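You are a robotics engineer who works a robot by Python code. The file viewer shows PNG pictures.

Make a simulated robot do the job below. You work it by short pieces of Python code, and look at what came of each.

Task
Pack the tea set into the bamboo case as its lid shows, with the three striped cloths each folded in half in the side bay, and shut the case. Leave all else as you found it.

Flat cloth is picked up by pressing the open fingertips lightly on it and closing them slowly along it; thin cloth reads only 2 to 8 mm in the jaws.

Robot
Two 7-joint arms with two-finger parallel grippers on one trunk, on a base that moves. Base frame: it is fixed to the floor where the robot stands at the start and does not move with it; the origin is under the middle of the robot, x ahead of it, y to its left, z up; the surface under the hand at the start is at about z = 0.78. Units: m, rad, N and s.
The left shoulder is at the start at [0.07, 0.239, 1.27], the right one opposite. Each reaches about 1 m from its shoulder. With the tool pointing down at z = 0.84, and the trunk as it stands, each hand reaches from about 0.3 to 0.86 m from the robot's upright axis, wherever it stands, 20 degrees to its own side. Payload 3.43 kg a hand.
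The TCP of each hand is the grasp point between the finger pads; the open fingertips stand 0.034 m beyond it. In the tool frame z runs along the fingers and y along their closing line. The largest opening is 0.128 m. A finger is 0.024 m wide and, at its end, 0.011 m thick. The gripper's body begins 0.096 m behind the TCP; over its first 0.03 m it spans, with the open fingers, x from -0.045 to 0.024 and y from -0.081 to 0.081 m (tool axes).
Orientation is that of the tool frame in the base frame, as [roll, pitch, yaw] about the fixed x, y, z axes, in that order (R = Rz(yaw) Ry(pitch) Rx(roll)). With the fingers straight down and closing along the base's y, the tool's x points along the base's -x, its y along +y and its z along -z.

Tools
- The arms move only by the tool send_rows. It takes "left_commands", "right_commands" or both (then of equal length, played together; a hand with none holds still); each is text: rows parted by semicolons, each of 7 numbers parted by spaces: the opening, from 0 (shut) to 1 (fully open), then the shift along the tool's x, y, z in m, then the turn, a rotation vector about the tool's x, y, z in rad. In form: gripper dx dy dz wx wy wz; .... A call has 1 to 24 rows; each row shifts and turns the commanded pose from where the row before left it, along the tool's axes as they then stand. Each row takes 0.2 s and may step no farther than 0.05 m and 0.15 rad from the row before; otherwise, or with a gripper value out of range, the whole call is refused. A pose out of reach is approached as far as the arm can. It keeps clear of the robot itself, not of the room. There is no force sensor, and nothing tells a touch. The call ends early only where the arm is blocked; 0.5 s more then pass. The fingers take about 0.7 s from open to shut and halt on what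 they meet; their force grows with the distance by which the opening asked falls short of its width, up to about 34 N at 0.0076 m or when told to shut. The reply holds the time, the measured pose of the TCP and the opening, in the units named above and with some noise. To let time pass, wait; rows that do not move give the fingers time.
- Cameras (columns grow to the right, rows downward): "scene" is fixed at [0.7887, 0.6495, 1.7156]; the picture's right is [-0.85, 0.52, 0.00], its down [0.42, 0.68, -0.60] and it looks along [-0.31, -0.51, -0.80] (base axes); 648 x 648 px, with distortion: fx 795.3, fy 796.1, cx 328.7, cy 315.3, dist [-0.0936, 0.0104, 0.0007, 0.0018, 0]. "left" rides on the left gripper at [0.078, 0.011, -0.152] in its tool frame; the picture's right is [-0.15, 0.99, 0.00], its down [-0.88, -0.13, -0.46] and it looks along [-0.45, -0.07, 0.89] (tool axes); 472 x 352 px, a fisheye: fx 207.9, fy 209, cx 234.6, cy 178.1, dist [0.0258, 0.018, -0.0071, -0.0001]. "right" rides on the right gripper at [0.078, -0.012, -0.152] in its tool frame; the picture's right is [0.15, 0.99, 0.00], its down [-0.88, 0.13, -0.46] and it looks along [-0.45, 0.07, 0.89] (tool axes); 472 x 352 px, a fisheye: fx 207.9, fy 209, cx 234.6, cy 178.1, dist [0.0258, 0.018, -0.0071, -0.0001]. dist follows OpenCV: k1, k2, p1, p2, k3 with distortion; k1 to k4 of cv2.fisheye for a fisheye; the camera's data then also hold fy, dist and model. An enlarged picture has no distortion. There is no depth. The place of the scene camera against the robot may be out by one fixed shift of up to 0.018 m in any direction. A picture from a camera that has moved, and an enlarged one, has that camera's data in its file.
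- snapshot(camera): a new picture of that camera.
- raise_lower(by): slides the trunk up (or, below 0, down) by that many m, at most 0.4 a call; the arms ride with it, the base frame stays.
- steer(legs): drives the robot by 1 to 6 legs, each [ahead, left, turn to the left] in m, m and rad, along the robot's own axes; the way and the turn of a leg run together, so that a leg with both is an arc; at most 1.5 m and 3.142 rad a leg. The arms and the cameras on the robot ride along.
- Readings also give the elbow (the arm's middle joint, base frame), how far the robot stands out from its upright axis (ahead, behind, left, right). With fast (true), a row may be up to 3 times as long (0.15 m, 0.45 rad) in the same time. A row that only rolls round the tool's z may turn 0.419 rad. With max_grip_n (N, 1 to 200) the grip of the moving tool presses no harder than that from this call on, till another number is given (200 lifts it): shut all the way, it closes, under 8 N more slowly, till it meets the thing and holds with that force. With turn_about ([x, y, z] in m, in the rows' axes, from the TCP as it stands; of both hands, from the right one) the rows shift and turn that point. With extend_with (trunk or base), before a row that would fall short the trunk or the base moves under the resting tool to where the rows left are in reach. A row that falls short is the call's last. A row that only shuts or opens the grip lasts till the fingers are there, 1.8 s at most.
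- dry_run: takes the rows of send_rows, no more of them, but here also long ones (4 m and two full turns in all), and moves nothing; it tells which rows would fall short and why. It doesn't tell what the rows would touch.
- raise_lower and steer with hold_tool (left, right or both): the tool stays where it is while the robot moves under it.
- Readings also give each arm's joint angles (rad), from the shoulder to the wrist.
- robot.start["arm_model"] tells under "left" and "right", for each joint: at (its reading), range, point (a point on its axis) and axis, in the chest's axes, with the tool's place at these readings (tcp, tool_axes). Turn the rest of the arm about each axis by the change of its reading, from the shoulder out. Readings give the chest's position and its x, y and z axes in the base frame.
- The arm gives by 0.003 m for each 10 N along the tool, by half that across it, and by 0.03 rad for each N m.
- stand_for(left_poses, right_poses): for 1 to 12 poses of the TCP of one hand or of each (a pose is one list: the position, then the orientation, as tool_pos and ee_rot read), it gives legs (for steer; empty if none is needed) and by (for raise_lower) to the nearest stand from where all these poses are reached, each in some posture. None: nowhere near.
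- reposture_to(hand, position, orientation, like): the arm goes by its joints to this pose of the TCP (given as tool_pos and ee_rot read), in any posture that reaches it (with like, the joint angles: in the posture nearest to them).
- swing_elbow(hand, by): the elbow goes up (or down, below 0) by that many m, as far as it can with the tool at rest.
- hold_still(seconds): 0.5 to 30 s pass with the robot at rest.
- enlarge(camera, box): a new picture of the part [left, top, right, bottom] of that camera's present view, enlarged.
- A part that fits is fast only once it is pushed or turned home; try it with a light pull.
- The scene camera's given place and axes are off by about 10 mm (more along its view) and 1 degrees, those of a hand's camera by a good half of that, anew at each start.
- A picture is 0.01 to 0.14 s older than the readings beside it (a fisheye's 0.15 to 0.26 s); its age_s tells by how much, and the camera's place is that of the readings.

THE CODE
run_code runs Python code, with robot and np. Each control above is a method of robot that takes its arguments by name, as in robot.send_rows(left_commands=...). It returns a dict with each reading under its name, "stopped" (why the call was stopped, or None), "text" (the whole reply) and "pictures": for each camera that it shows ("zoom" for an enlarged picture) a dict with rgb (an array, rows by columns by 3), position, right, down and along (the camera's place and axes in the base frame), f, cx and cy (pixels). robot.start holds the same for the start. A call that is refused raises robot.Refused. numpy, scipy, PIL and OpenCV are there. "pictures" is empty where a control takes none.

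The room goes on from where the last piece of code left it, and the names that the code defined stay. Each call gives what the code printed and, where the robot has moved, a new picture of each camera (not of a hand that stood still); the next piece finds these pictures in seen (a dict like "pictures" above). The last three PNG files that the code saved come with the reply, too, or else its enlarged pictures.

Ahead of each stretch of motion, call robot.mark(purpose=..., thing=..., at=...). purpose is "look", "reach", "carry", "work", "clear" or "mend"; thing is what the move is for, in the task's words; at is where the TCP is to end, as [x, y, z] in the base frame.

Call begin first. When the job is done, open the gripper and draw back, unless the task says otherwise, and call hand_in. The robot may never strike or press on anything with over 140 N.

Request:
begin()

```text
The code runs in /workdir/runs/start0.
time: 0.0
left_tool_pos: [0.5134, 0.5353, 1.1368]
left_ee_rot: [-3.14, -0.002, 3.142]
left_opening: 0.1279
left_joint angles: [1.695, -0.168, 1.431, 1.777, 1.421, 1.702, 1.513]
left_elbow: [0.494, 0.2, 1.327]
right_tool_pos: [0.6017, 0.0357, 1.2073]
right_ee_rot: [-3.14, -0.002, 3.141]
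right_opening: 0.1279
right_joint angles: [1.703, 0.14, -1.274, 1.454, -1.477, 1.897, -1.792]
right_elbow: [0.494, -0.268, 1.336]
trunk travel left (down, up): [-0.75, 0.19]
robot x, y, heading: [-0.0032, 0.0011, 0.0]
stands out: [0.65, 0.3, 0.62, 0.34]
chest position: [0.0061, 0.0011, 1.2695]
chest axes: [[1.0, 0.0, -0.0048], [0.0, 1.0, -0.0008], [0.0048, 0.0008, 1.0]]
at 0 s; pictures: scene, right, left
```

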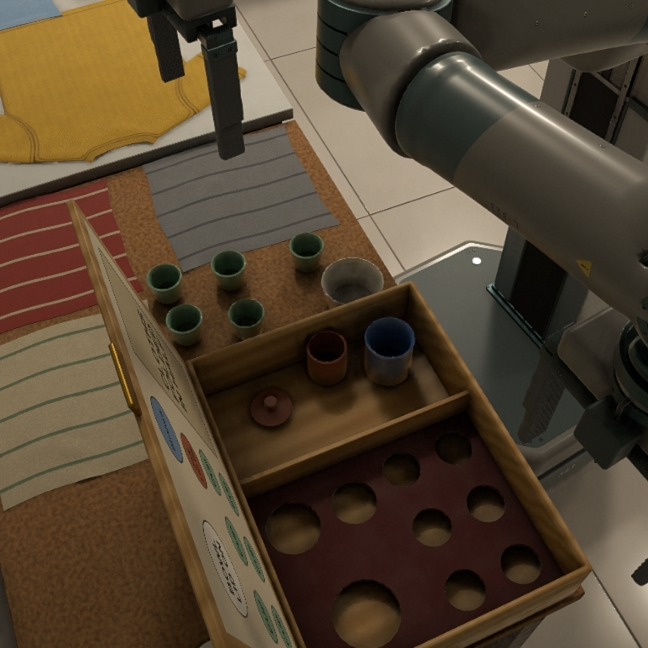

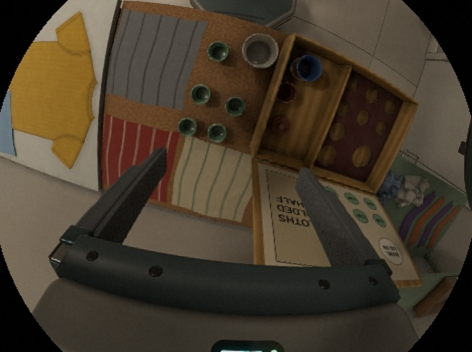

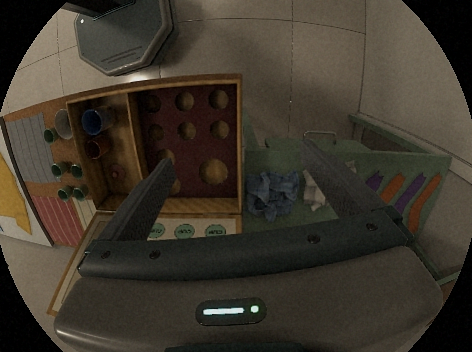

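```python
from PIL import Image
import os, json
print(os.getcwd())
print(robot.start.keys())
print(robot.start['arm_model'])
for k,v in robot.start['pictures'].items():
    print(k,{a:(b if a!='rgb' else b.shape) for a,b in v.items()})
r=robot.enlarge(camera='right',box=[240,140,440,340])
Image.fromarray(r['pictures']['zoom']['rgb']).rotate(180).save('a.png')
print({a:(b if a!='rgb' else b.shape) for a,b in r['pictures']['zoom'].items()})
r=robot.enlarge(camera='right',box=[160,10,340,190])
Image.fromarray(r['pictures']['zoom']['rgb']).save('b.png')
r=robot.enlarge(camera='scene',box=[50,200,450,648])
Image.fromarray(r['pictures']['zoom']['rgb']).save('c.png')
```

```text
/workdir/runs/start0
dict_keys(['stopped', 'text', 'time', 'left_tool_pos', 'left_ee_rot', 'left_opening', 'left_joint angles', 'left_elbow', 'right_tool_pos', 'right_ee_rot', 'right_opening', 'right_joint angles', 'right_elbow', 'trunk travel left (down, up)', 'robot x, y, heading', 'stands out', 'chest position', 'chest axes', 'pictures', 'arm_model'])
{'left': {'at': [1.69419, -0.1672, 1.43047, 1.77675, 1.42105, 1.70239, 1.5132], 'range': [[-1.15192, 2.96706], [-0.40143, 2.56563], [-2.56563, 2.56563], [0.03491, 2.51327], [-2.86234, 2.86234], [-2.00713, 2.00713], [-3.00197, 3.00197]], 'point': [[0.0639, 0.1622, 0.0008], [0.0639, 0.2384, 0.0009], [0.1896, 0.217, 0.0171], [0.4876, 0.1989, 0.0601], [0.5137, 0.3066, 0.0793], [0.5005, 0.5332, 0.1094], [0.501, 0.5332, 0.0544]], 'axis': [[0.0, -1.0, -0.0008], [-0.1278, -0.0008, 0.9918], [-0.978, 0.1666, -0.1259], [-0.1497, -0.1388, 0.9789], [0.0575, -0.9897, -0.1315], [-0.9983, -0.0569, -0.0083], [-0.0083, -0.0007, 1.0]], 'slides': [False, False, False, False, False, False, False], 'tcp': [0.5025, 0.5333, -0.1266], 'tool_axes': [[-1.0, 0.0007, -0.0083], [0.0007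, 1.0, 0.0007], [0.0083, 0.0007, -1.0]]}, 'right': {'at': [1.70274, 0.1398, -1.27444, 1.45334, -1.47585, 1.8963, -1.79298], 'range': [[-1.15192, 2.96706], [-0.40143, 2.56563], [-2.56563, 2.56563], [0.03491, 2.51327], [-2.86234, 2.86234], [-2.00713, 2.00713], [-3.00197, 3.00197]], 'point': [[0.0639, -0.1644, 0.0005], [0.0639, -0.2405, 0.0005], [0.19, -0.2584, 0.0178], [0.4872, -0.2694, 0.0683], [0.5409, -0.178, 0.1062], [0.5882, 0.0335, 0.1799], [0.5886, 0.0335, 0.1249]], 'axis': [[0.0, -1.0, -0.0008], [0.1363, 0.0008, -0.9907], [0.981, -0.1395, 0.1348], [-0.1707, -0.29, 0.9417], [0.2066, 0.9239, 0.3219], [-0.9753, 0.2209, -0.0081], [0.0084, 0.0004, -1.0]], 'slides': [False, False, False, False, False, False, False], 'tcp': [0.5902, 0.0336, -0.0561], 'tool_axes': [[-1.0, 0.0005, -0.0084], [0.0005, 1.0, 0.0004], [0.0084, 0.0004, -1.0]]}}
scene {'position': array([0.7887, 0.6495, 1.7156]), 'right': array([-0.8532,  0.5216,  0.    ]), 'down': array([ 0.418 ,  0.6837, -0.5982]), 'along': array([-0.312 , -0.5104, -0.8014]), 'f': 795.3, 'cx': 328.7, 'cy': 315.3, 'fy': 796.1, 'dist': array([-0.0936,  0.0104,  0.0007,  0.0018,  0.    ]), 'model': 'radial', 'age_s': 0.121, 'rgb': (648, 648, 3)}
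right {'position': array([0.5247, 0.0238, 1.3589]), 'right': array([-0.1456,  0.9893, -0.0014]), 'down': array([0.8809, 0.1302, 0.4549]), 'along': array([ 0.4503,  0.065 , -0.8905]), 'f': 207.9, 'cx': 234.6, 'cy': 178.1, 'fy': 209.0, 'dist': array([ 0.0258,  0.018 , -0.0071, -0.0001]), 'model': 'fisheye', 'age_s': 0.191, 'rgb': (352, 472, 3)}
left {'position': array([0.4358, 0.5468, 1.2893]), 'right': array([ 0.1476,  0.989 , -0.001 ]), 'down': array([ 0.8807, -0.131 ,  0.4551]), 'along': array([ 0.45  , -0.068 , -0.8904]), 'f': 207.9, 'cx': 234.6, 'cy': 178.1, 'fy': 209.0, 'dist': array([ 0.0258,  0.018 , -0.0071, -0.0001]), 'model': 'fisheye', 'age_s': 0.192, 'rgb': (352, 472, 3)}
{'position': array([0.5247, 0.0238, 1.3589]), 'right': array([-0.1456,  0.9893, -0.0014]), 'down': array([0.8809, 0.1302, 0.4549]), 'along': array([ 0.4503,  0.065 , -0.8905]), 'f': 195.8, 'cx': 51.9, 'cy': 51.9, 'age_s': 0.191, 'rgb': (472, 472, 3)}
at 0 s; pictures: a.png, b.png, c.png
```

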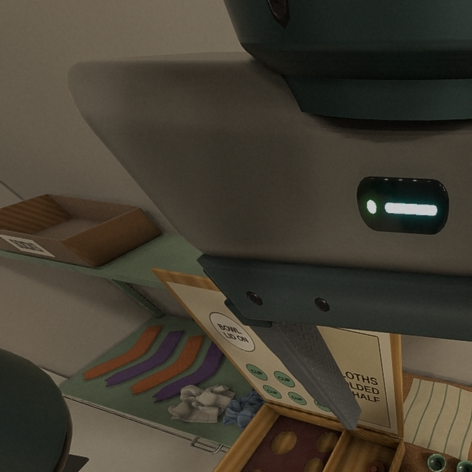

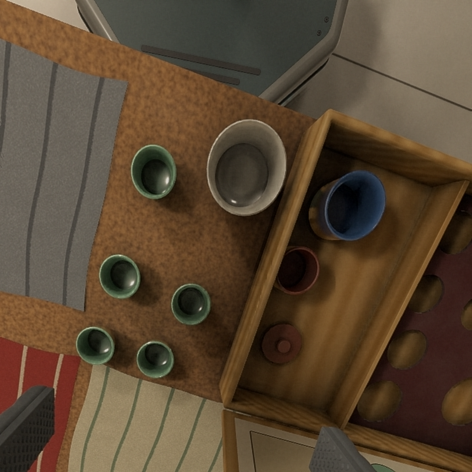

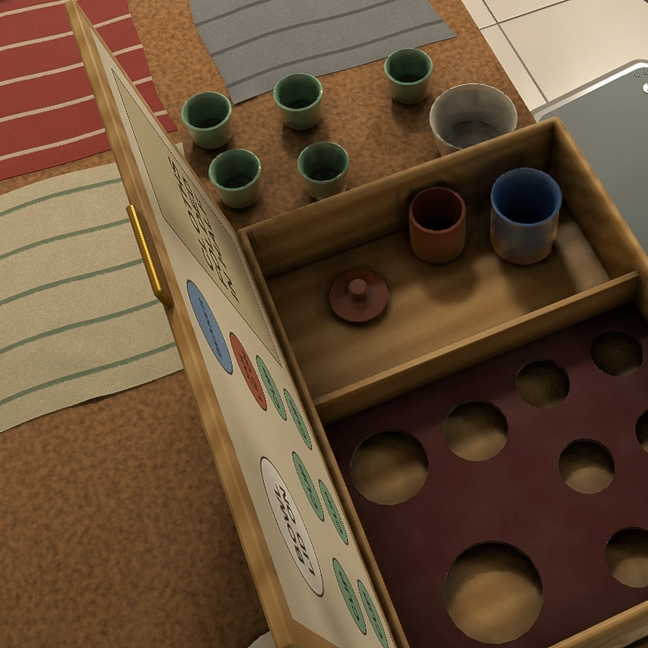

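```python
Z={}
def zoom(cam,box,name,rot=0,size=None):
    r=robot.enlarge(camera=cam,box=box)
    p=r['pictures']['zoom']; Z[name]=p
    im=Image.fromarray(p['rgb'])
    if size: im=im.resize((size,int(size*im.size[1]/im.size[0])),Image.LANCZOS)
    if rot: im=im.rotate(rot,expand=True)
    im.save(name+'.png')
    return p
zoom('scene',[130,380,290,540],'a')
zoom('scene',[0,0,648,648],'b',size=1200)
zoom('left',[0,60,250,310],'c',size=1000)
```

```text
at 0 s; pictures: a.png, b.png, c.png
```

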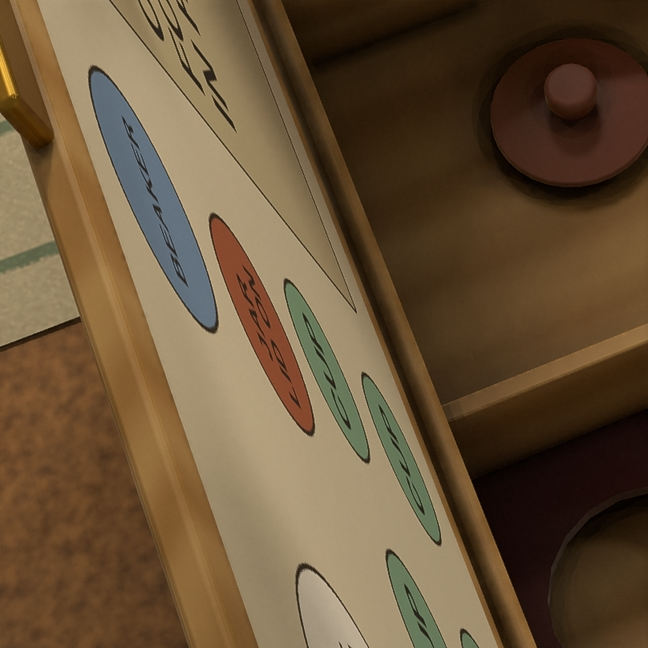

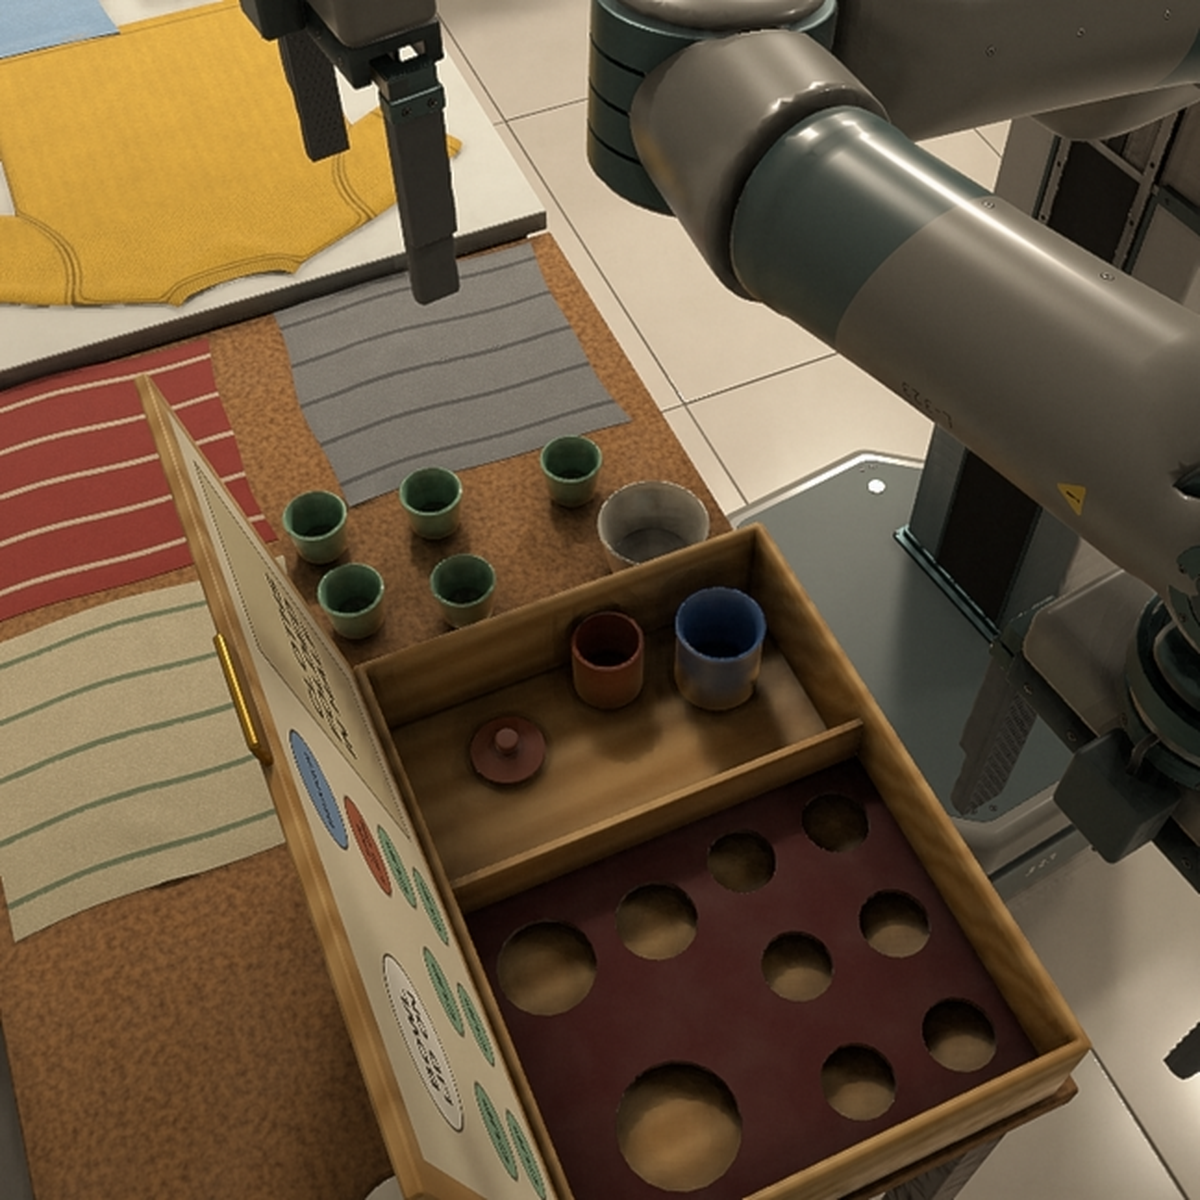

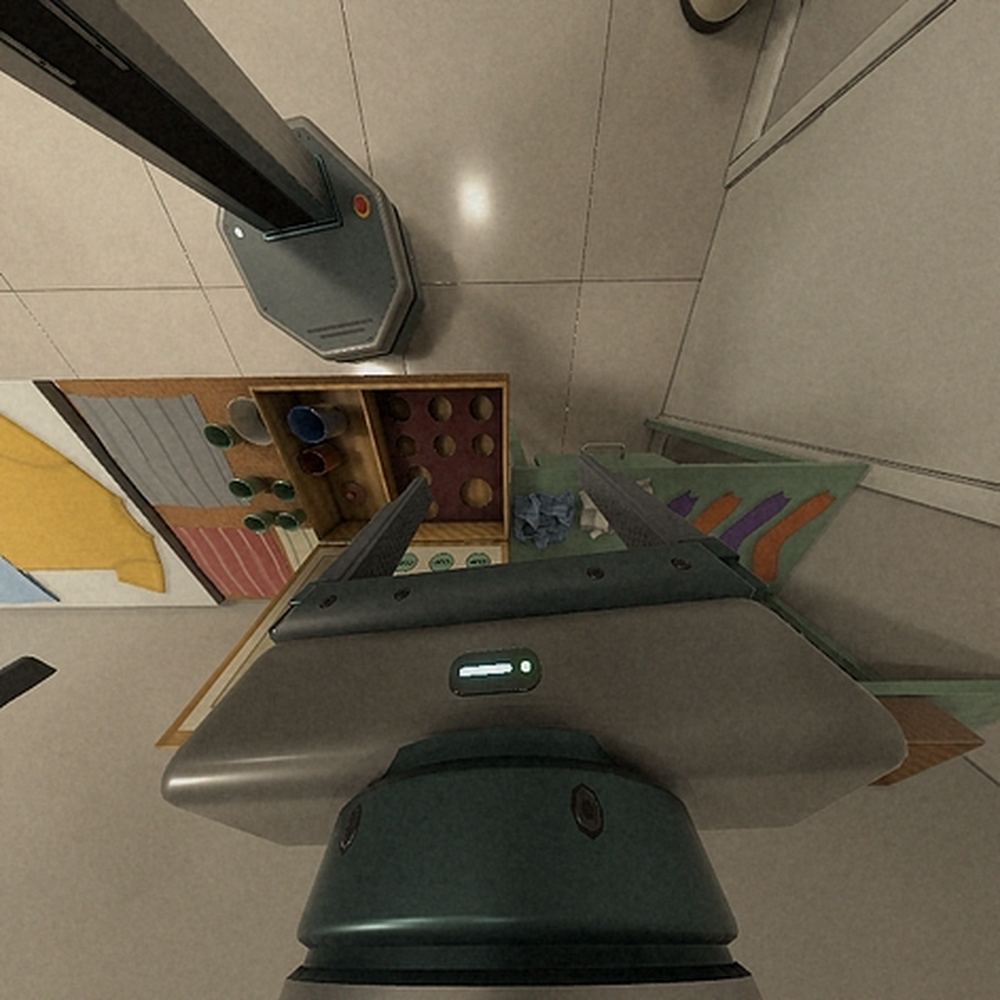

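```python
zoom('scene',[150,540,258,648],'a')
zoom('scene',[290,240,430,400],'b')
zoom('right',[250,30,330,110],'c',size=800)
```

```text
at 0 s; pictures: a.png, b.png, c.png
```

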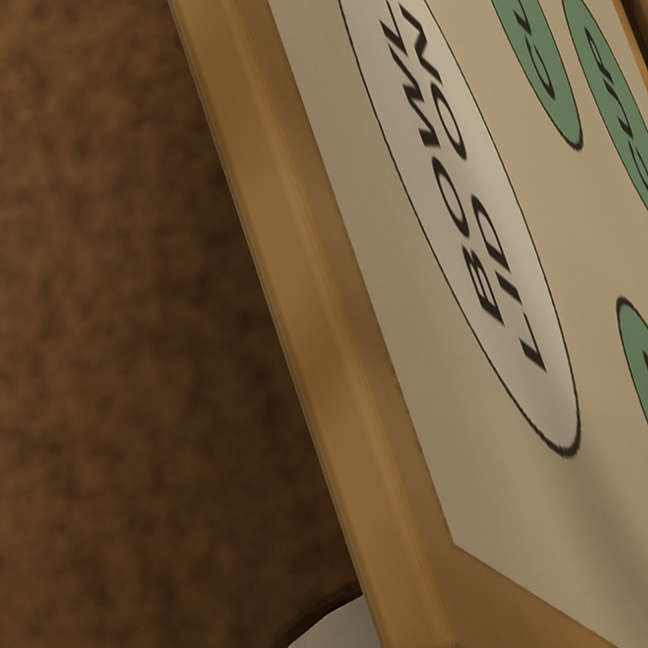

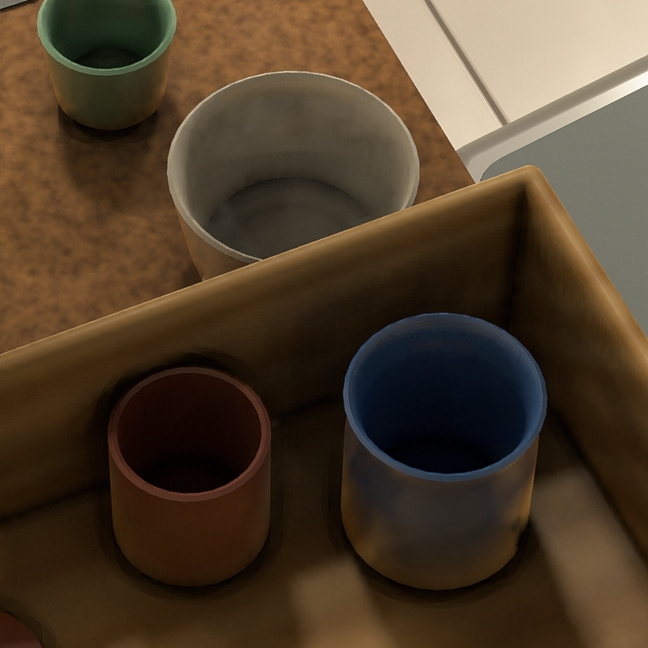

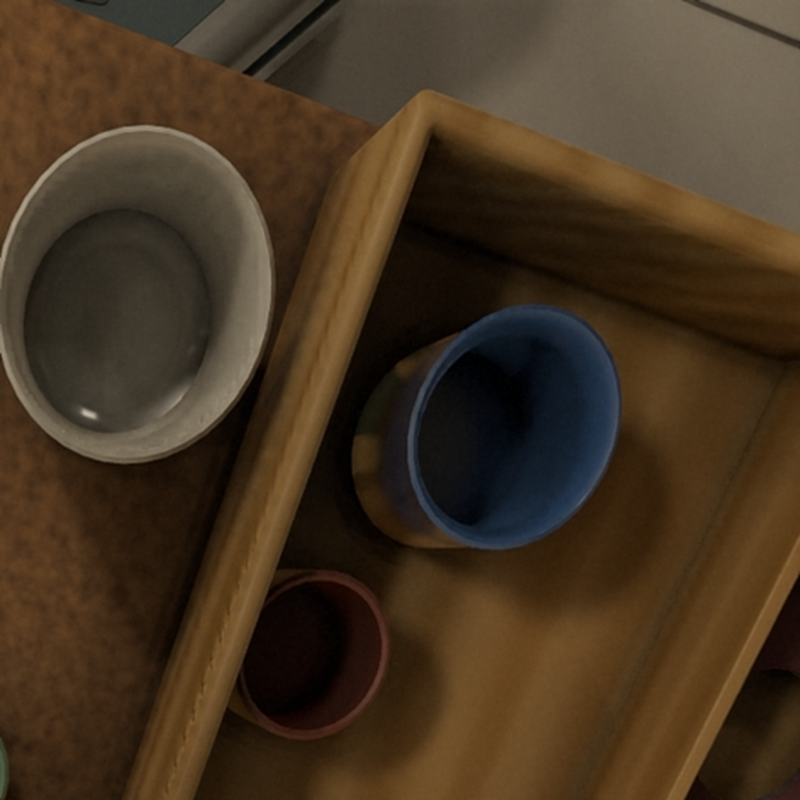

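```python
import cv2
from scipy.spatial.transform import Rotation as Rot
from scipy.optimize import least_squares
def cam_R(p):
    return np.array([p['right'],p['down'],p['along']],float)  # world->cam
def project(p,P):
    P=np.asarray(P,float); sh=P.shape[:-1]
    X=(P.reshape(-1,3)-np.asarray(p['position']))@cam_R(p).T
    fy=p.get('fy',p['f']); m=p.get('model')
    if m=='fisheye':
        r=np.hypot(X[:,0],X[:,1]); th=np.arctan2(r,X[:,2]); k=p['dist']
        td=th*(1+k[0]*th**2+k[1]*th**4+k[2]*th**6+k[3]*th**8)
        s=td/np.maximum(r,1e-9); x=X[:,0]*s; y=X[:,1]*s
    else:
        x=X[:,0]/X[:,2]; y=X[:,1]/X[:,2]
        if m=='radial':
            k1,k2,p1,p2,k3=p['dist']; r2=x*x+y*y
            d=1+k1*r2+k2*r2**2+k3*r2**3
            x,y=x*d+2*p1*x*y+p2*(r2+2*x*x), y*d+p1*(r2+2*y*y)+2*p2*x*y
    return np.stack([p['f']*x+p['cx'],fy*y+p['cy']],-1).reshape(sh+(2,))
def ray(p,uv):
    uv=np.asarray(uv,float).reshape(-1,1,2)
    K=np.array([[p['f'],0,p['cx']],[0,p.get('fy',p['f']),p['cy']],[0,0,1]])
    m=p.get('model')
    if m=='fisheye': n=cv2.fisheye.undistortPoints(uv,K,np.array(p['dist'],float))
    elif m=='radial': n=cv2.undistortPoints(uv,K,np.array(p['dist'],float))
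    else: n=cv2.undistortPoints(uv,K,None)
    n=n.reshape(-1,2); d=np.c_[n,np.ones(len(n))]@cam_R(p)
    d/=np.linalg.norm(d,axis=1)[:,None]
    return d if len(d)>1 else d[0]
def onz(p,uv,z):
    d=np.atleast_2d(ray(p,uv)); o=np.asarray(p['position'])
    P=o+d*((z-o[2])/d[:,2])[:,None]
    return P if len(P)>1 else P[0]
def tri(obs):
    A=np.zeros((3,3));b=np.zeros(3);L=[]
    for p,uv in obs:
        d=ray(p,uv);o=np.asarray(p['position']);M=np.eye(3)-np.outer(d,d);A+=M;b+=M@o;L.append((M,o))
    P=np.linalg.solve(A,b)
    return P,[float(np.linalg.norm(M@(P-o))) for M,o in L]
def ortho(p,z,xr=(0.3,1.0),yr=(-0.4,0.65),res=0.001,grid=0.05,gain=1.0):
    # picture: up = +x, left = +y
    xs=np.arange(xr[1],xr[0],-res); ys=np.arange(yr[1],yr[0],-res)
    X,Y=np.meshgrid(xs,ys,indexing='ij')
    uv=project(p,np.stack([X,Y,np.full_like(X,z)],-1)).astype(np.float32)
    im=cv2.remap(p['rgb'],uv[...,0],uv[...,1],cv2.INTER_CUBIC)
    im=np.clip(im.astype(float)*gain,0,255).astype(np.uint8)
    if grid:
        ov=im.copy()
        for x in np.arange(np.ceil(xr[0]/grid)*grid,xr[1],grid):
            r=int(round((xr[1]-x)/res)); cv2.line(ov,(0,r),(im.shape[1],r),(255,255,255),1); cv2.putText(im,'%.2f'%x,(2,r-2),0,0.4,(255,255,0),1);cv2.putText(ov,'%.2f'%x,(2,r-2),0,0.4,(255,255,0),1)
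        for y in np.arange(np.ceil(yr[0]/grid)*grid,yr[1],grid):
            c=int(round((yr[1]-y)/res)); cv2.line(ov,(c,0),(c,im.shape[0]),(255,255,255),1); cv2.putText(im,'%.2f'%y,(c+2,12),0,0.4,(255,255,0),1);cv2.putText(ov,'%.2f'%y,(c+2,12),0,0.4,(255,255,0),1)
        im=cv2.addWeighted(im,0.75,ov,0.25,0)
    return im
S0=robot.start['pictures']
Image.fromarray(ortho(S0['scene'],0.78,gain=1.3)).save('a.png')
Image.fromarray(ortho(S0['right'],0.78,gain=1.6)).save('b.png')
Image.fromarray(ortho(S0['left'],0.78,gain=1.6)).save('c.png')
```

```text
at 0 s; pictures: a.png, b.png, c.png
```

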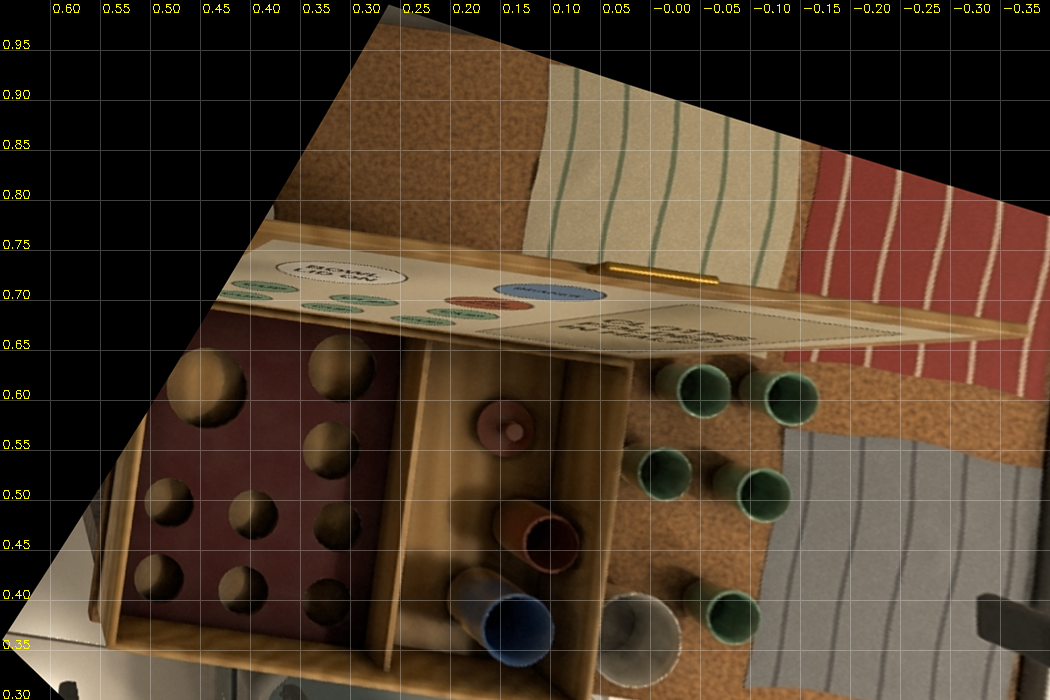

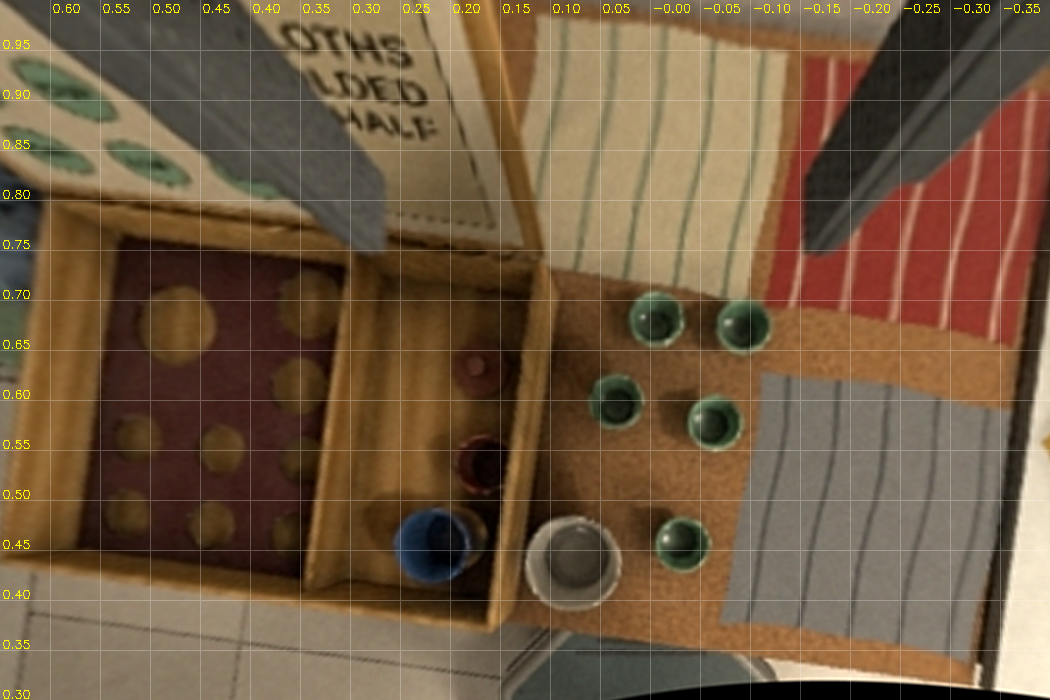

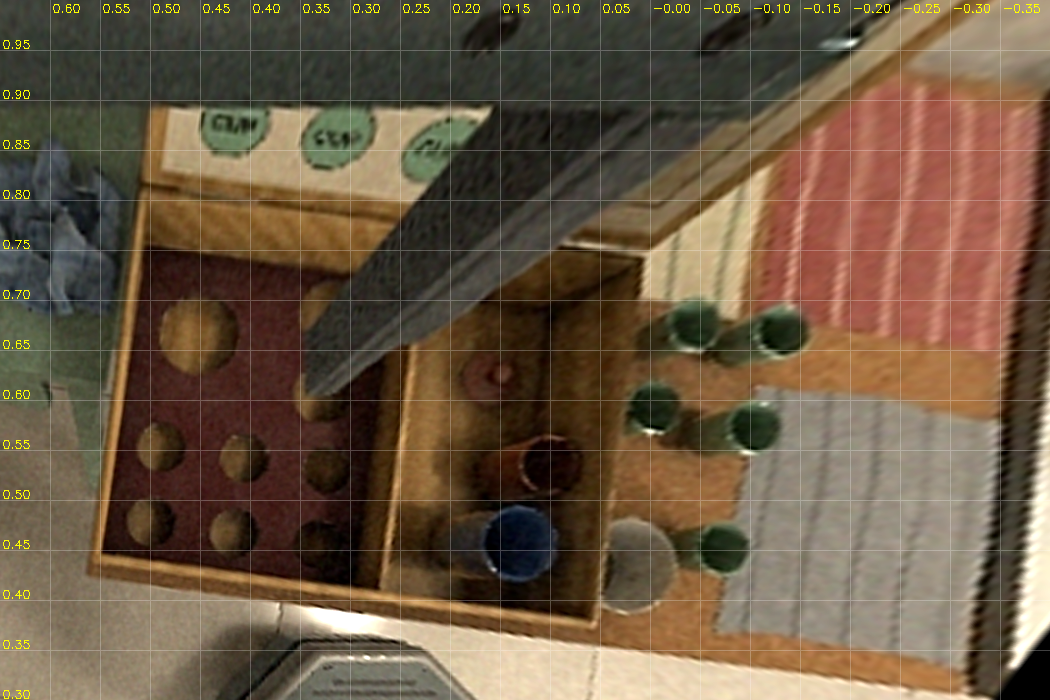

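```python
import time
def tiles(cam,box,n,base=None):
    l,t,r,b=box; out=[]
    nx,ny=n
    for i in range(nx):
        for j in range(ny):
            bx=[l+(r-l)*i/nx-2,t+(b-t)*j/ny-2,l+(r-l)*(i+1)/nx+2,t+(b-t)*(j+1)/ny+2]
            W,H=(648,648) if cam=='scene' else (472,352)
            bx=[int(max(0,bx[0])),int(max(0,bx[1])),int(min(W,bx[2])),int(min(H,bx[3]))]
            out.append(robot.enlarge(camera=cam,box=bx)['pictures']['zoom'])
    return out
def sample(T,P,gain=1.0):
    # T: list of pinhole tiles; P: HxWx3 world points
    im=np.zeros(P.shape[:2]+(3,),np.float32); best=np.zeros(P.shape[:2],np.float32)
    for p in T:
        uv=project(p,P).astype(np.float32); h,w=p['rgb'].shape[:2]
        m=np.minimum(np.minimum(uv[...,0],w-1-uv[...,0]),np.minimum(uv[...,1],h-1-uv[...,1]))
        front=((P-np.asarray(p['position']))@np.asarray(p['along']))>0
        sc=np.where((m>0)&front,p['f']*np.minimum(m,10)/10+m*0.01,0)
        s=cv2.remap(p['rgb'],uv[...,0],uv[...,1],cv2.INTER_LINEAR)
        k=sc>best; im[k]=s[k]; best[k]=sc[k]
    return np.clip(im*gain,0,255).astype(np.uint8)
def drawgrid(im,xr,yr,res,grid):
    ov=im.copy()
    for x in np.arange(np.ceil(xr[0]/grid)*grid,xr[1],grid):
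        r=int(round((xr[1]-x)/res)); cv2.line(ov,(0,r),(im.shape[1],r),(255,255,255),1)
    for y in np.arange(np.ceil(yr[0]/grid)*grid,yr[1],grid):
        c=int(round((yr[1]-y)/res)); cv2.line(ov,(c,0),(c,im.shape[0]),(255,255,255),1)
    im=cv2.addWeighted(im,0.8,ov,0.2,0)
    for x in np.arange(np.ceil(xr[0]/grid)*grid,xr[1],grid):
        r=int(round((xr[1]-x)/res)); cv2.putText(im,'%.2f'%x,(2,r-2),0,0.4,(255,255,0),1)
    for y in np.arange(np.ceil(yr[0]/grid)*grid,yr[1],grid):
        c=int(round((yr[1]-y)/res)); cv2.putText(im,'%.2f'%y,(c+2,12),0,0.4,(255,255,0),1)
    return im
def orthoT(T,z,xr,yr,res=0.001,grid=0.05,gain=1.0):
    xs=xr[1]-res*np.arange(int(round((xr[1]-xr[0])/res))); ys=yr[1]-res*np.arange(int(round((yr[1]-yr[0])/res)))
    X,Y=np.meshgrid(xs,ys,indexing='ij')
    im=sample(T,np.stack([X,Y,np.full_like(X,z)],-1),gain)
    return drawgrid(im,xr,yr,res,grid) if grid else im
t0=time.time()
TS0=tiles('scene',[0,100,648,648],(4,4))
TR0=tiles('right',[95,0,425,290],(5,4))
TL0=tiles('left',[0,70,260,270],(4,3))
print(time.time()-t0)
Image.fromarray(orthoT(TS0,0.78,(0.25,1.0),(-0.45,0.65),gain=1.4)).save('a.png')
Image.fromarray(orthoT(TR0,0.78,(0.25,1.0),(-0.45,0.65),gain=1.5)).save('b.png')
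Image.fromarray(orthoT(TL0,0.78,(0.25,1.0),(-0.45,0.65),gain=1.5)).save('c.png')
```

```text
36.74970531463623
at 0 s; pictures: a.png, b.png, c.png
```

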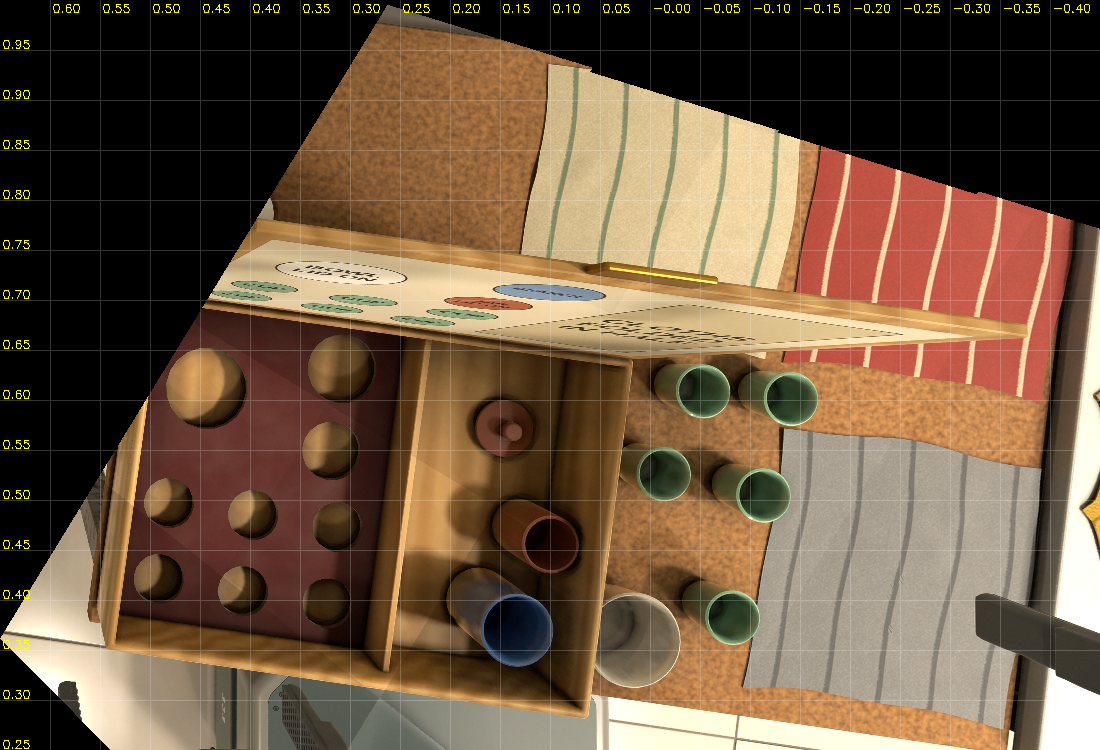

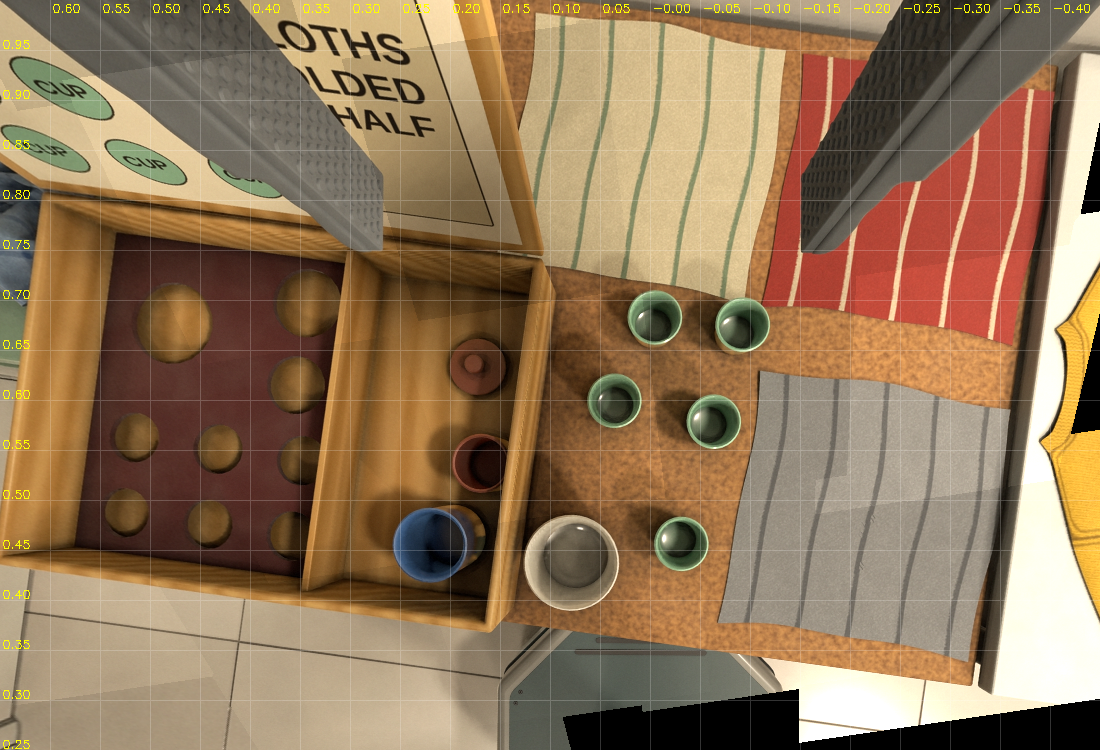

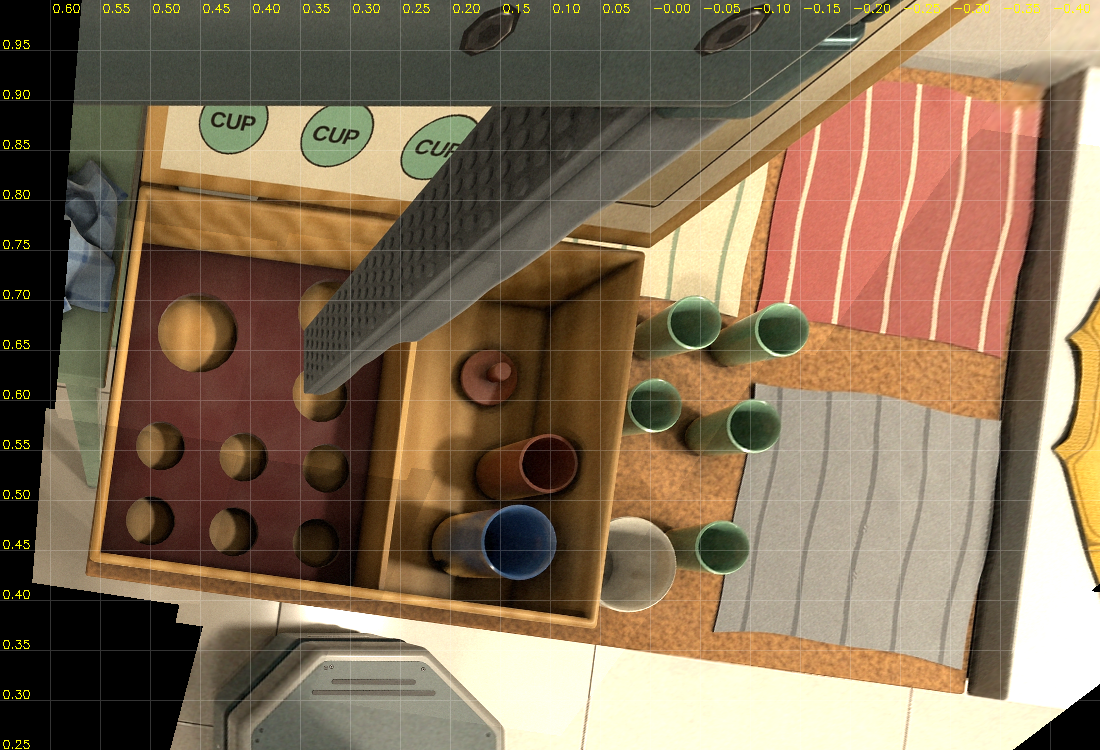

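```python
def pose_of(r,h):
    return np.array(r[h+'_tool_pos'],float),Rot.from_euler('xyz',r[h+'_ee_rot']).as_matrix()
print(robot.start['left_tool_pos'],robot.start['left_ee_rot'])
ims=[];FT={}
for h in ['left','right']:
    p,R=pose_of(robot.start,h); row=[]
    for s in (-1,1):
        P=p+R@np.array([0,s*0.066,0.026]); uv=project(S0[h],P)
        z=robot.enlarge(camera=h,box=[int(uv[0]-22),int(uv[1]-22),int(uv[0]+22),int(uv[1]+22)])['pictures']['zoom']
        FT[h,s]=z
        im=np.clip(z['rgb']*1.8,0,255).astype(np.uint8).copy()
        for x in (-0.012,0.012):
            for y in (0.064,0.075):
                q=project(z,p+R@np.array([x,s*y,0.034])); cv2.circle(im,tuple(int(round(v)) for v in q),2,(255,0,0),-1)
        row.append(im)
    ims.append(np.hstack(row))
Image.fromarray(np.vstack(ims)).save('a.png')
```

```text
[0.5134, 0.5353, 1.1368] [-3.14, -0.002, 3.142]
at 0 s; pictures: a.png
```

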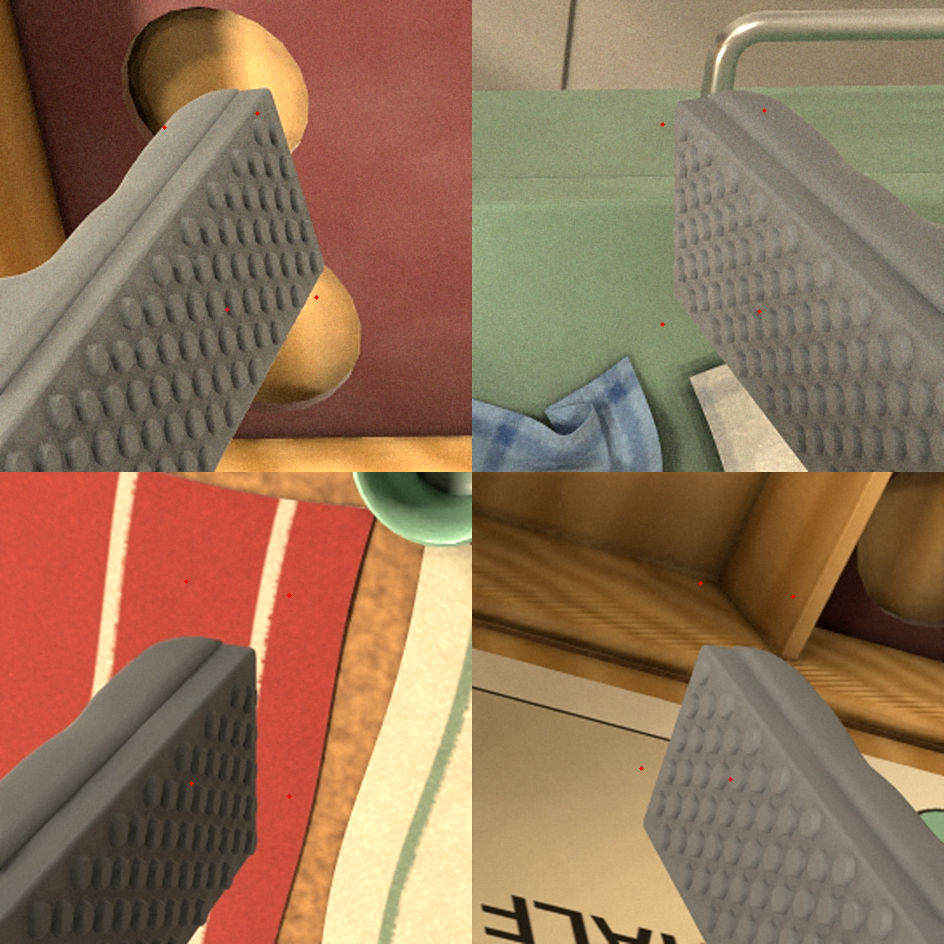

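```python
OBS=[]  # (cam, told position, told R(world->cam), unit dir in cam frame, landmark id or fixed point, sigma rad)
def add_ray(cam,p,dworld,lm,sig):
    OBS.append((cam,np.array(p['position'],float),orthon(cam_R(p)),orthon(cam_R(p))@(dworld/np.linalg.norm(dworld)),lm,sig))
def orthon(R):
    u,s,vt=np.linalg.svd(R); return u@vt
def add_px(cam,p,uv,lm,sig=0.0015): add_ray(cam,p,ray(p,uv),lm,sig)
corr={
'g_fl':((784,429),(760,371),(755,383)),'g_nl':((742,687),(718,622),(714,631)),'g_fr':((1041,467),(1010,410),(1001,421)),'g_nr':((1000,727),(969,662),(962,670)),
'r_nr':((1043,401),(1012,346),(1001,358)),'b_fl':((548,64),(536,13),None),'b_nr':((765,358),None,(738,317)),'r_fr':(None,(1054,90),(1040,107)),
'cup1':((733,617),(681,543),(722,547)),'cup2':((765,495),(714,421),(754,426)),'cup3':((664,474),(614,400),(654,405)),'cup4':((792,399),(742,324),(782,329)),'cup5':((704,391),(655,317),(694,322)),
'bowl':((633,640),(571,562),(628,564)),'beaker':((517,630),(430,544),(519,541)),'jar':((551,544),(482,463),(549,463)),'jknob':((514,432),(473,364),(500,371)),
'hBowl':((206,388),(173,322),(197,333)),'hA':((168,502),(135,437),(160,445)),'hB':((158,577),(126,512),(150,521)),'hC':((252,514),(218,448),(243,457)),'hD':((242,589),(209,523),(233,531)),
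'hE':((336,525),None,(326,468)),'hF':((326,601),None,(316,543)),'hJar':((331,450),(297,384),(319,394)),'hBeak':((341,368),(308,303),None),
'c_nr':((588,718),(490,632),(597,627)),'c_fr':((632,362),(541,258),(643,252))}
for k,v in corr.items():
    for cam,cr in zip(['scene','right','left'],v):
        if cr is None: continue
        P=np.array([1.0-cr[1]*0.001,0.65-cr[0]*0.001,0.78]); p=S0[cam]
        add_ray(cam,p,P-np.array(p['position']),k,0.0008 if cam=='scene' else 0.0015)
tips={('left',-1):[(270,89),(324,268)],('left',1):[(204,102),(202,295)],('right',-1):[(254,175),(256,374)],('right',1):[(230,174),(172,354)]}
for (h,s),uvs in tips.items():
    p,R=pose_of(robot.start,h)
    for x,uv in zip((0.0117,-0.0117),uvs):
        add_px(h,FT[h,s],uv,p+R@np.array([x,s*0.064,0.034]),0.003)
CAL={c:np.zeros(6) for c in ['scene','left','right']}
LM={}
GROUPS={'table':['g_fl','g_nl','g_fr','g_nr','r_nr','b_fl','b_nr','r_fr'],'cups':['cup%d'%i for i in range(1,6)],'holes':['hBowl','hA','hB','hC','hD','hE','hF','hJar','hBeak']}
def solve(verbose=True):
    names=sorted({o[4] for o in OBS if isinstance(o[4],str)}); idx={n:i for i,n in enumerate(names)}
    cams=['scene','left','right']
    x0=[CAL[c] for c in cams]
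    for n in names:
        if n not in LM:
            A=np.zeros((3,3));b=np.zeros(3)
            for o in OBS:
                if isinstance(o[4],str) and o[4]==n:
                    d=o[2].T@o[3];M=np.eye(3)-np.outer(d,d);A+=M;b+=M@o[1]
            A[2,2]+=1e-4;b[2]+=1e-4*0.8
            LM[n]=np.linalg.solve(A,b)
        x0.append(LM[n])
    x0=np.concatenate(x0)
    ci=np.array([cams.index(o[0]) for o in OBS]); O=np.array([o[1] for o in OBS]); RR=np.array([o[2] for o in OBS]); D=np.array([o[3] for o in OBS]); sg=np.array([o[5] for o in OBS])
    li=np.array([idx[o[4]] if isinstance(o[4],str) else -1 for o in OBS]); FX=np.array([np.zeros(3) if isinstance(o[4],str) else o[4] for o in OBS])
    def res(x,raw=False):
        C=x[:18].reshape(3,6); L=x[18:].reshape(-1,3)
        P=np.where((li>=0)[:,None],L[li],FX)
        X=np.einsum('nij,nj->ni',RR,P-O)-C[ci,:3]
        X=np.einsum('nji,nj->ni',Rot.from_rotvec(C[:,3:]).as_matrix()[ci],X)
        dist=np.linalg.norm(X,axis=1); e=X/dist[:,None]-D
        if raw: return np.linalg.norm(e,axis=1)*dist
        out=[(e/sg[:,None]).ravel(),C[0,:3]/0.015,C[0,3:]/0.015,C[1:,:3].ravel()/0.004,C[1:,3:].ravel()/0.008]
        for g,m in GROUPS.items():
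            z=np.array([L[idx[n],2] for n in m if n in idx]); out.append((z-z.mean())/0.001)
            if g=='table': out.append([(z.mean()-0.782)/0.006])
        return np.concatenate(out)
    s=least_squares(res,x0,loss='soft_l1',f_scale=2.0)
    for i,c in enumerate(cams): CAL[c]=s.x[6*i:6*i+6].copy()
    for n in names: LM[n]=s.x[18+3*idx[n]:21+3*idx[n]].copy()
    cov=np.linalg.inv(s.jac.T@s.jac); sd=np.sqrt(np.diag(cov)); e=res(s.x,True)
    if verbose:
        for c in cams: print(c,np.round(CAL[c][:3]*1000,1),np.round(np.degrees(CAL[c][3:]),2))
        for n in names: print(n,np.round(LM[n],4),'sd',np.round(sd[18+3*idx[n]:21+3*idx[n]]*1000,1),'err',np.round(e[li==idx[n]]*1000,1))
        print('fixed',np.round(e[li<0]*1000,1))
def fix(cam,p):
    q=dict(p); R=orthon(cam_R(p)); c=CAL[cam]
    q['position']=np.array(p['position'])+R.T@c[:3]
    R2=Rot.from_rotvec(c[3:]).as_matrix().T@R
    q['right'],q['down'],q['along']=R2
    return q
solve()
```

```text
scene [-28.5  21.9  10.6] [-0.78 -0.46 -0.06]
left [-2.1  2.   0.2] [-0.29  0.21 -0.13]
right [ 1.3 -6.   5.8] [ 0.18  0.13 -0.34]
b_fl [0.9768 0.1171 0.7769] sd [2.2 2.  2.2] err [0.7 1. ]
b_nr [ 0.6913 -0.0916  0.7776] sd [1.9 2.3 2.3] err [0.5 1. ]
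beaker [0.4605 0.1914 0.8564] sd [1.2 1.1 1.6] err [0.3 0.1 0.1]
bowl [0.4419 0.0731 0.8315] sd [1.4 1.3 1.8] err [0.3 0.3 0.3]
c_fr [0.7006 0.0967 0.8674] sd [1.4 1.3 1.7] err [0.9 0.7 0.6]
c_nr [0.3892 0.1367 0.8684] sd [1.3 1.1 1.6] err [0.5 0.3 0.2]
cup1 [ 0.4582 -0.0269  0.819 ] sd [1.6 1.4 1.8] err [0.4 0.2 0.5]
cup2 [ 0.5705 -0.0566  0.819 ] sd [1.6 1.5 1.8] err [0.6 0.3 0.7]
cup3 [0.5893 0.0356 0.8189] sd [1.5 1.3 1.7] err [0.1 0.1 0.4]
cup4 [ 0.6597 -0.0817  0.8193] sd [1.7 1.7 1.8] err [0.4 0.3 0.1]
cup5 [ 0.6661 -0.0015  0.8188] sd [1.6 1.5 1.8] err [0.2 0.3 0.3]
g_fl [ 0.6238 -0.1081  0.7782] sd [1.8 1.9 2.2] err [0.8 0.5 0.9]
g_fr [ 0.5876 -0.3561  0.7774] sd [2.2 3.1 2.3] err [0.5 0.3 0.5]
g_nl [ 0.3748 -0.0678  0.7777] sd [1.9 1.7 2.1] err [1.  0.5 0.5]
g_nr [ 0.3371 -0.3167  0.7773] sd [2.6 2.8 2.3] err [1.2 0.7 0.1]
hA [0.5543 0.491  0.8002] sd [1.3 1.  2.2] err [0.2 0.7 0.6]
hB [0.4822 0.5002 0.7995] sd [1.3 0.9 2.2] err [0.6 0.2 0.5]
hBeak [0.6822 0.3274 0.8   ] sd [1.5 1.3 2.1] err [0.1 0.2]
hBowl [0.6628 0.4555 0.8002] sd [1.5 1.1 2.1] err [0.3 0.3 0.3]
hC [0.5435 0.4114 0.8004] sd [1.3 1.  2.1] err [0.1 0.5 0.3]
hD [0.4723 0.4205 0.8   ] sd [1.2 1.  2.1] err [0.2 0.  0.1]
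hE [0.5334 0.3314 0.8   ] sd [1.3 1.3 2.2] err [0.4 0.4]
hF [0.4613 0.3408 0.7998] sd [1.3 1.3 2.2] err [0.5 0.4]
hJar [0.6047 0.3373 0.8001] sd [1.4 1.1 2. ] err [0.6 0.3 0.6]
jar [0.5306 0.1514 0.8395] sd [1.3 1.2 1.7] err [0.2 0.2 0.2]
jknob [0.6243 0.1683 0.8071] sd [1.4 1.3 1.9] err [0.7 0.6 0.9]
r_fr [ 0.9041 -0.397   0.7776] sd [3.3 3.8 2.4] err [0.1 0.4]
r_nr [ 0.6512 -0.3579  0.7774] sd [2.3 3.1 2.3] err [0.7 0.5 0.3]
fixed [0.2 0.1 0.1 0.2 0.3 0.1 0.2 0.4]
at 0 s; pictures: none, as the robot has not moved
```

```python
def FX(cam,T): return [fix(cam,p) for p in T]
a=orthoT(FX('scene',TS0),0.868,(0.36,0.8),(0.05,0.6),res=0.0005,grid=0.02,gain=1.4)
b=orthoT(FX('right',TR0),0.868,(0.36,0.8),(0.05,0.6),res=0.0005,grid=0.02,gain=1.4)
c=orthoT(FX('left',TL0),0.868,(0.36,0.8),(0.05,0.6),res=0.0005,grid=0.02,gain=1.4)
Image.fromarray(a).save('a.png');Image.fromarray(b).save('b.png');Image.fromarray(c).save('c.png')
```

```text
at 0 s; pictures: a.png, b.png, c.png
```

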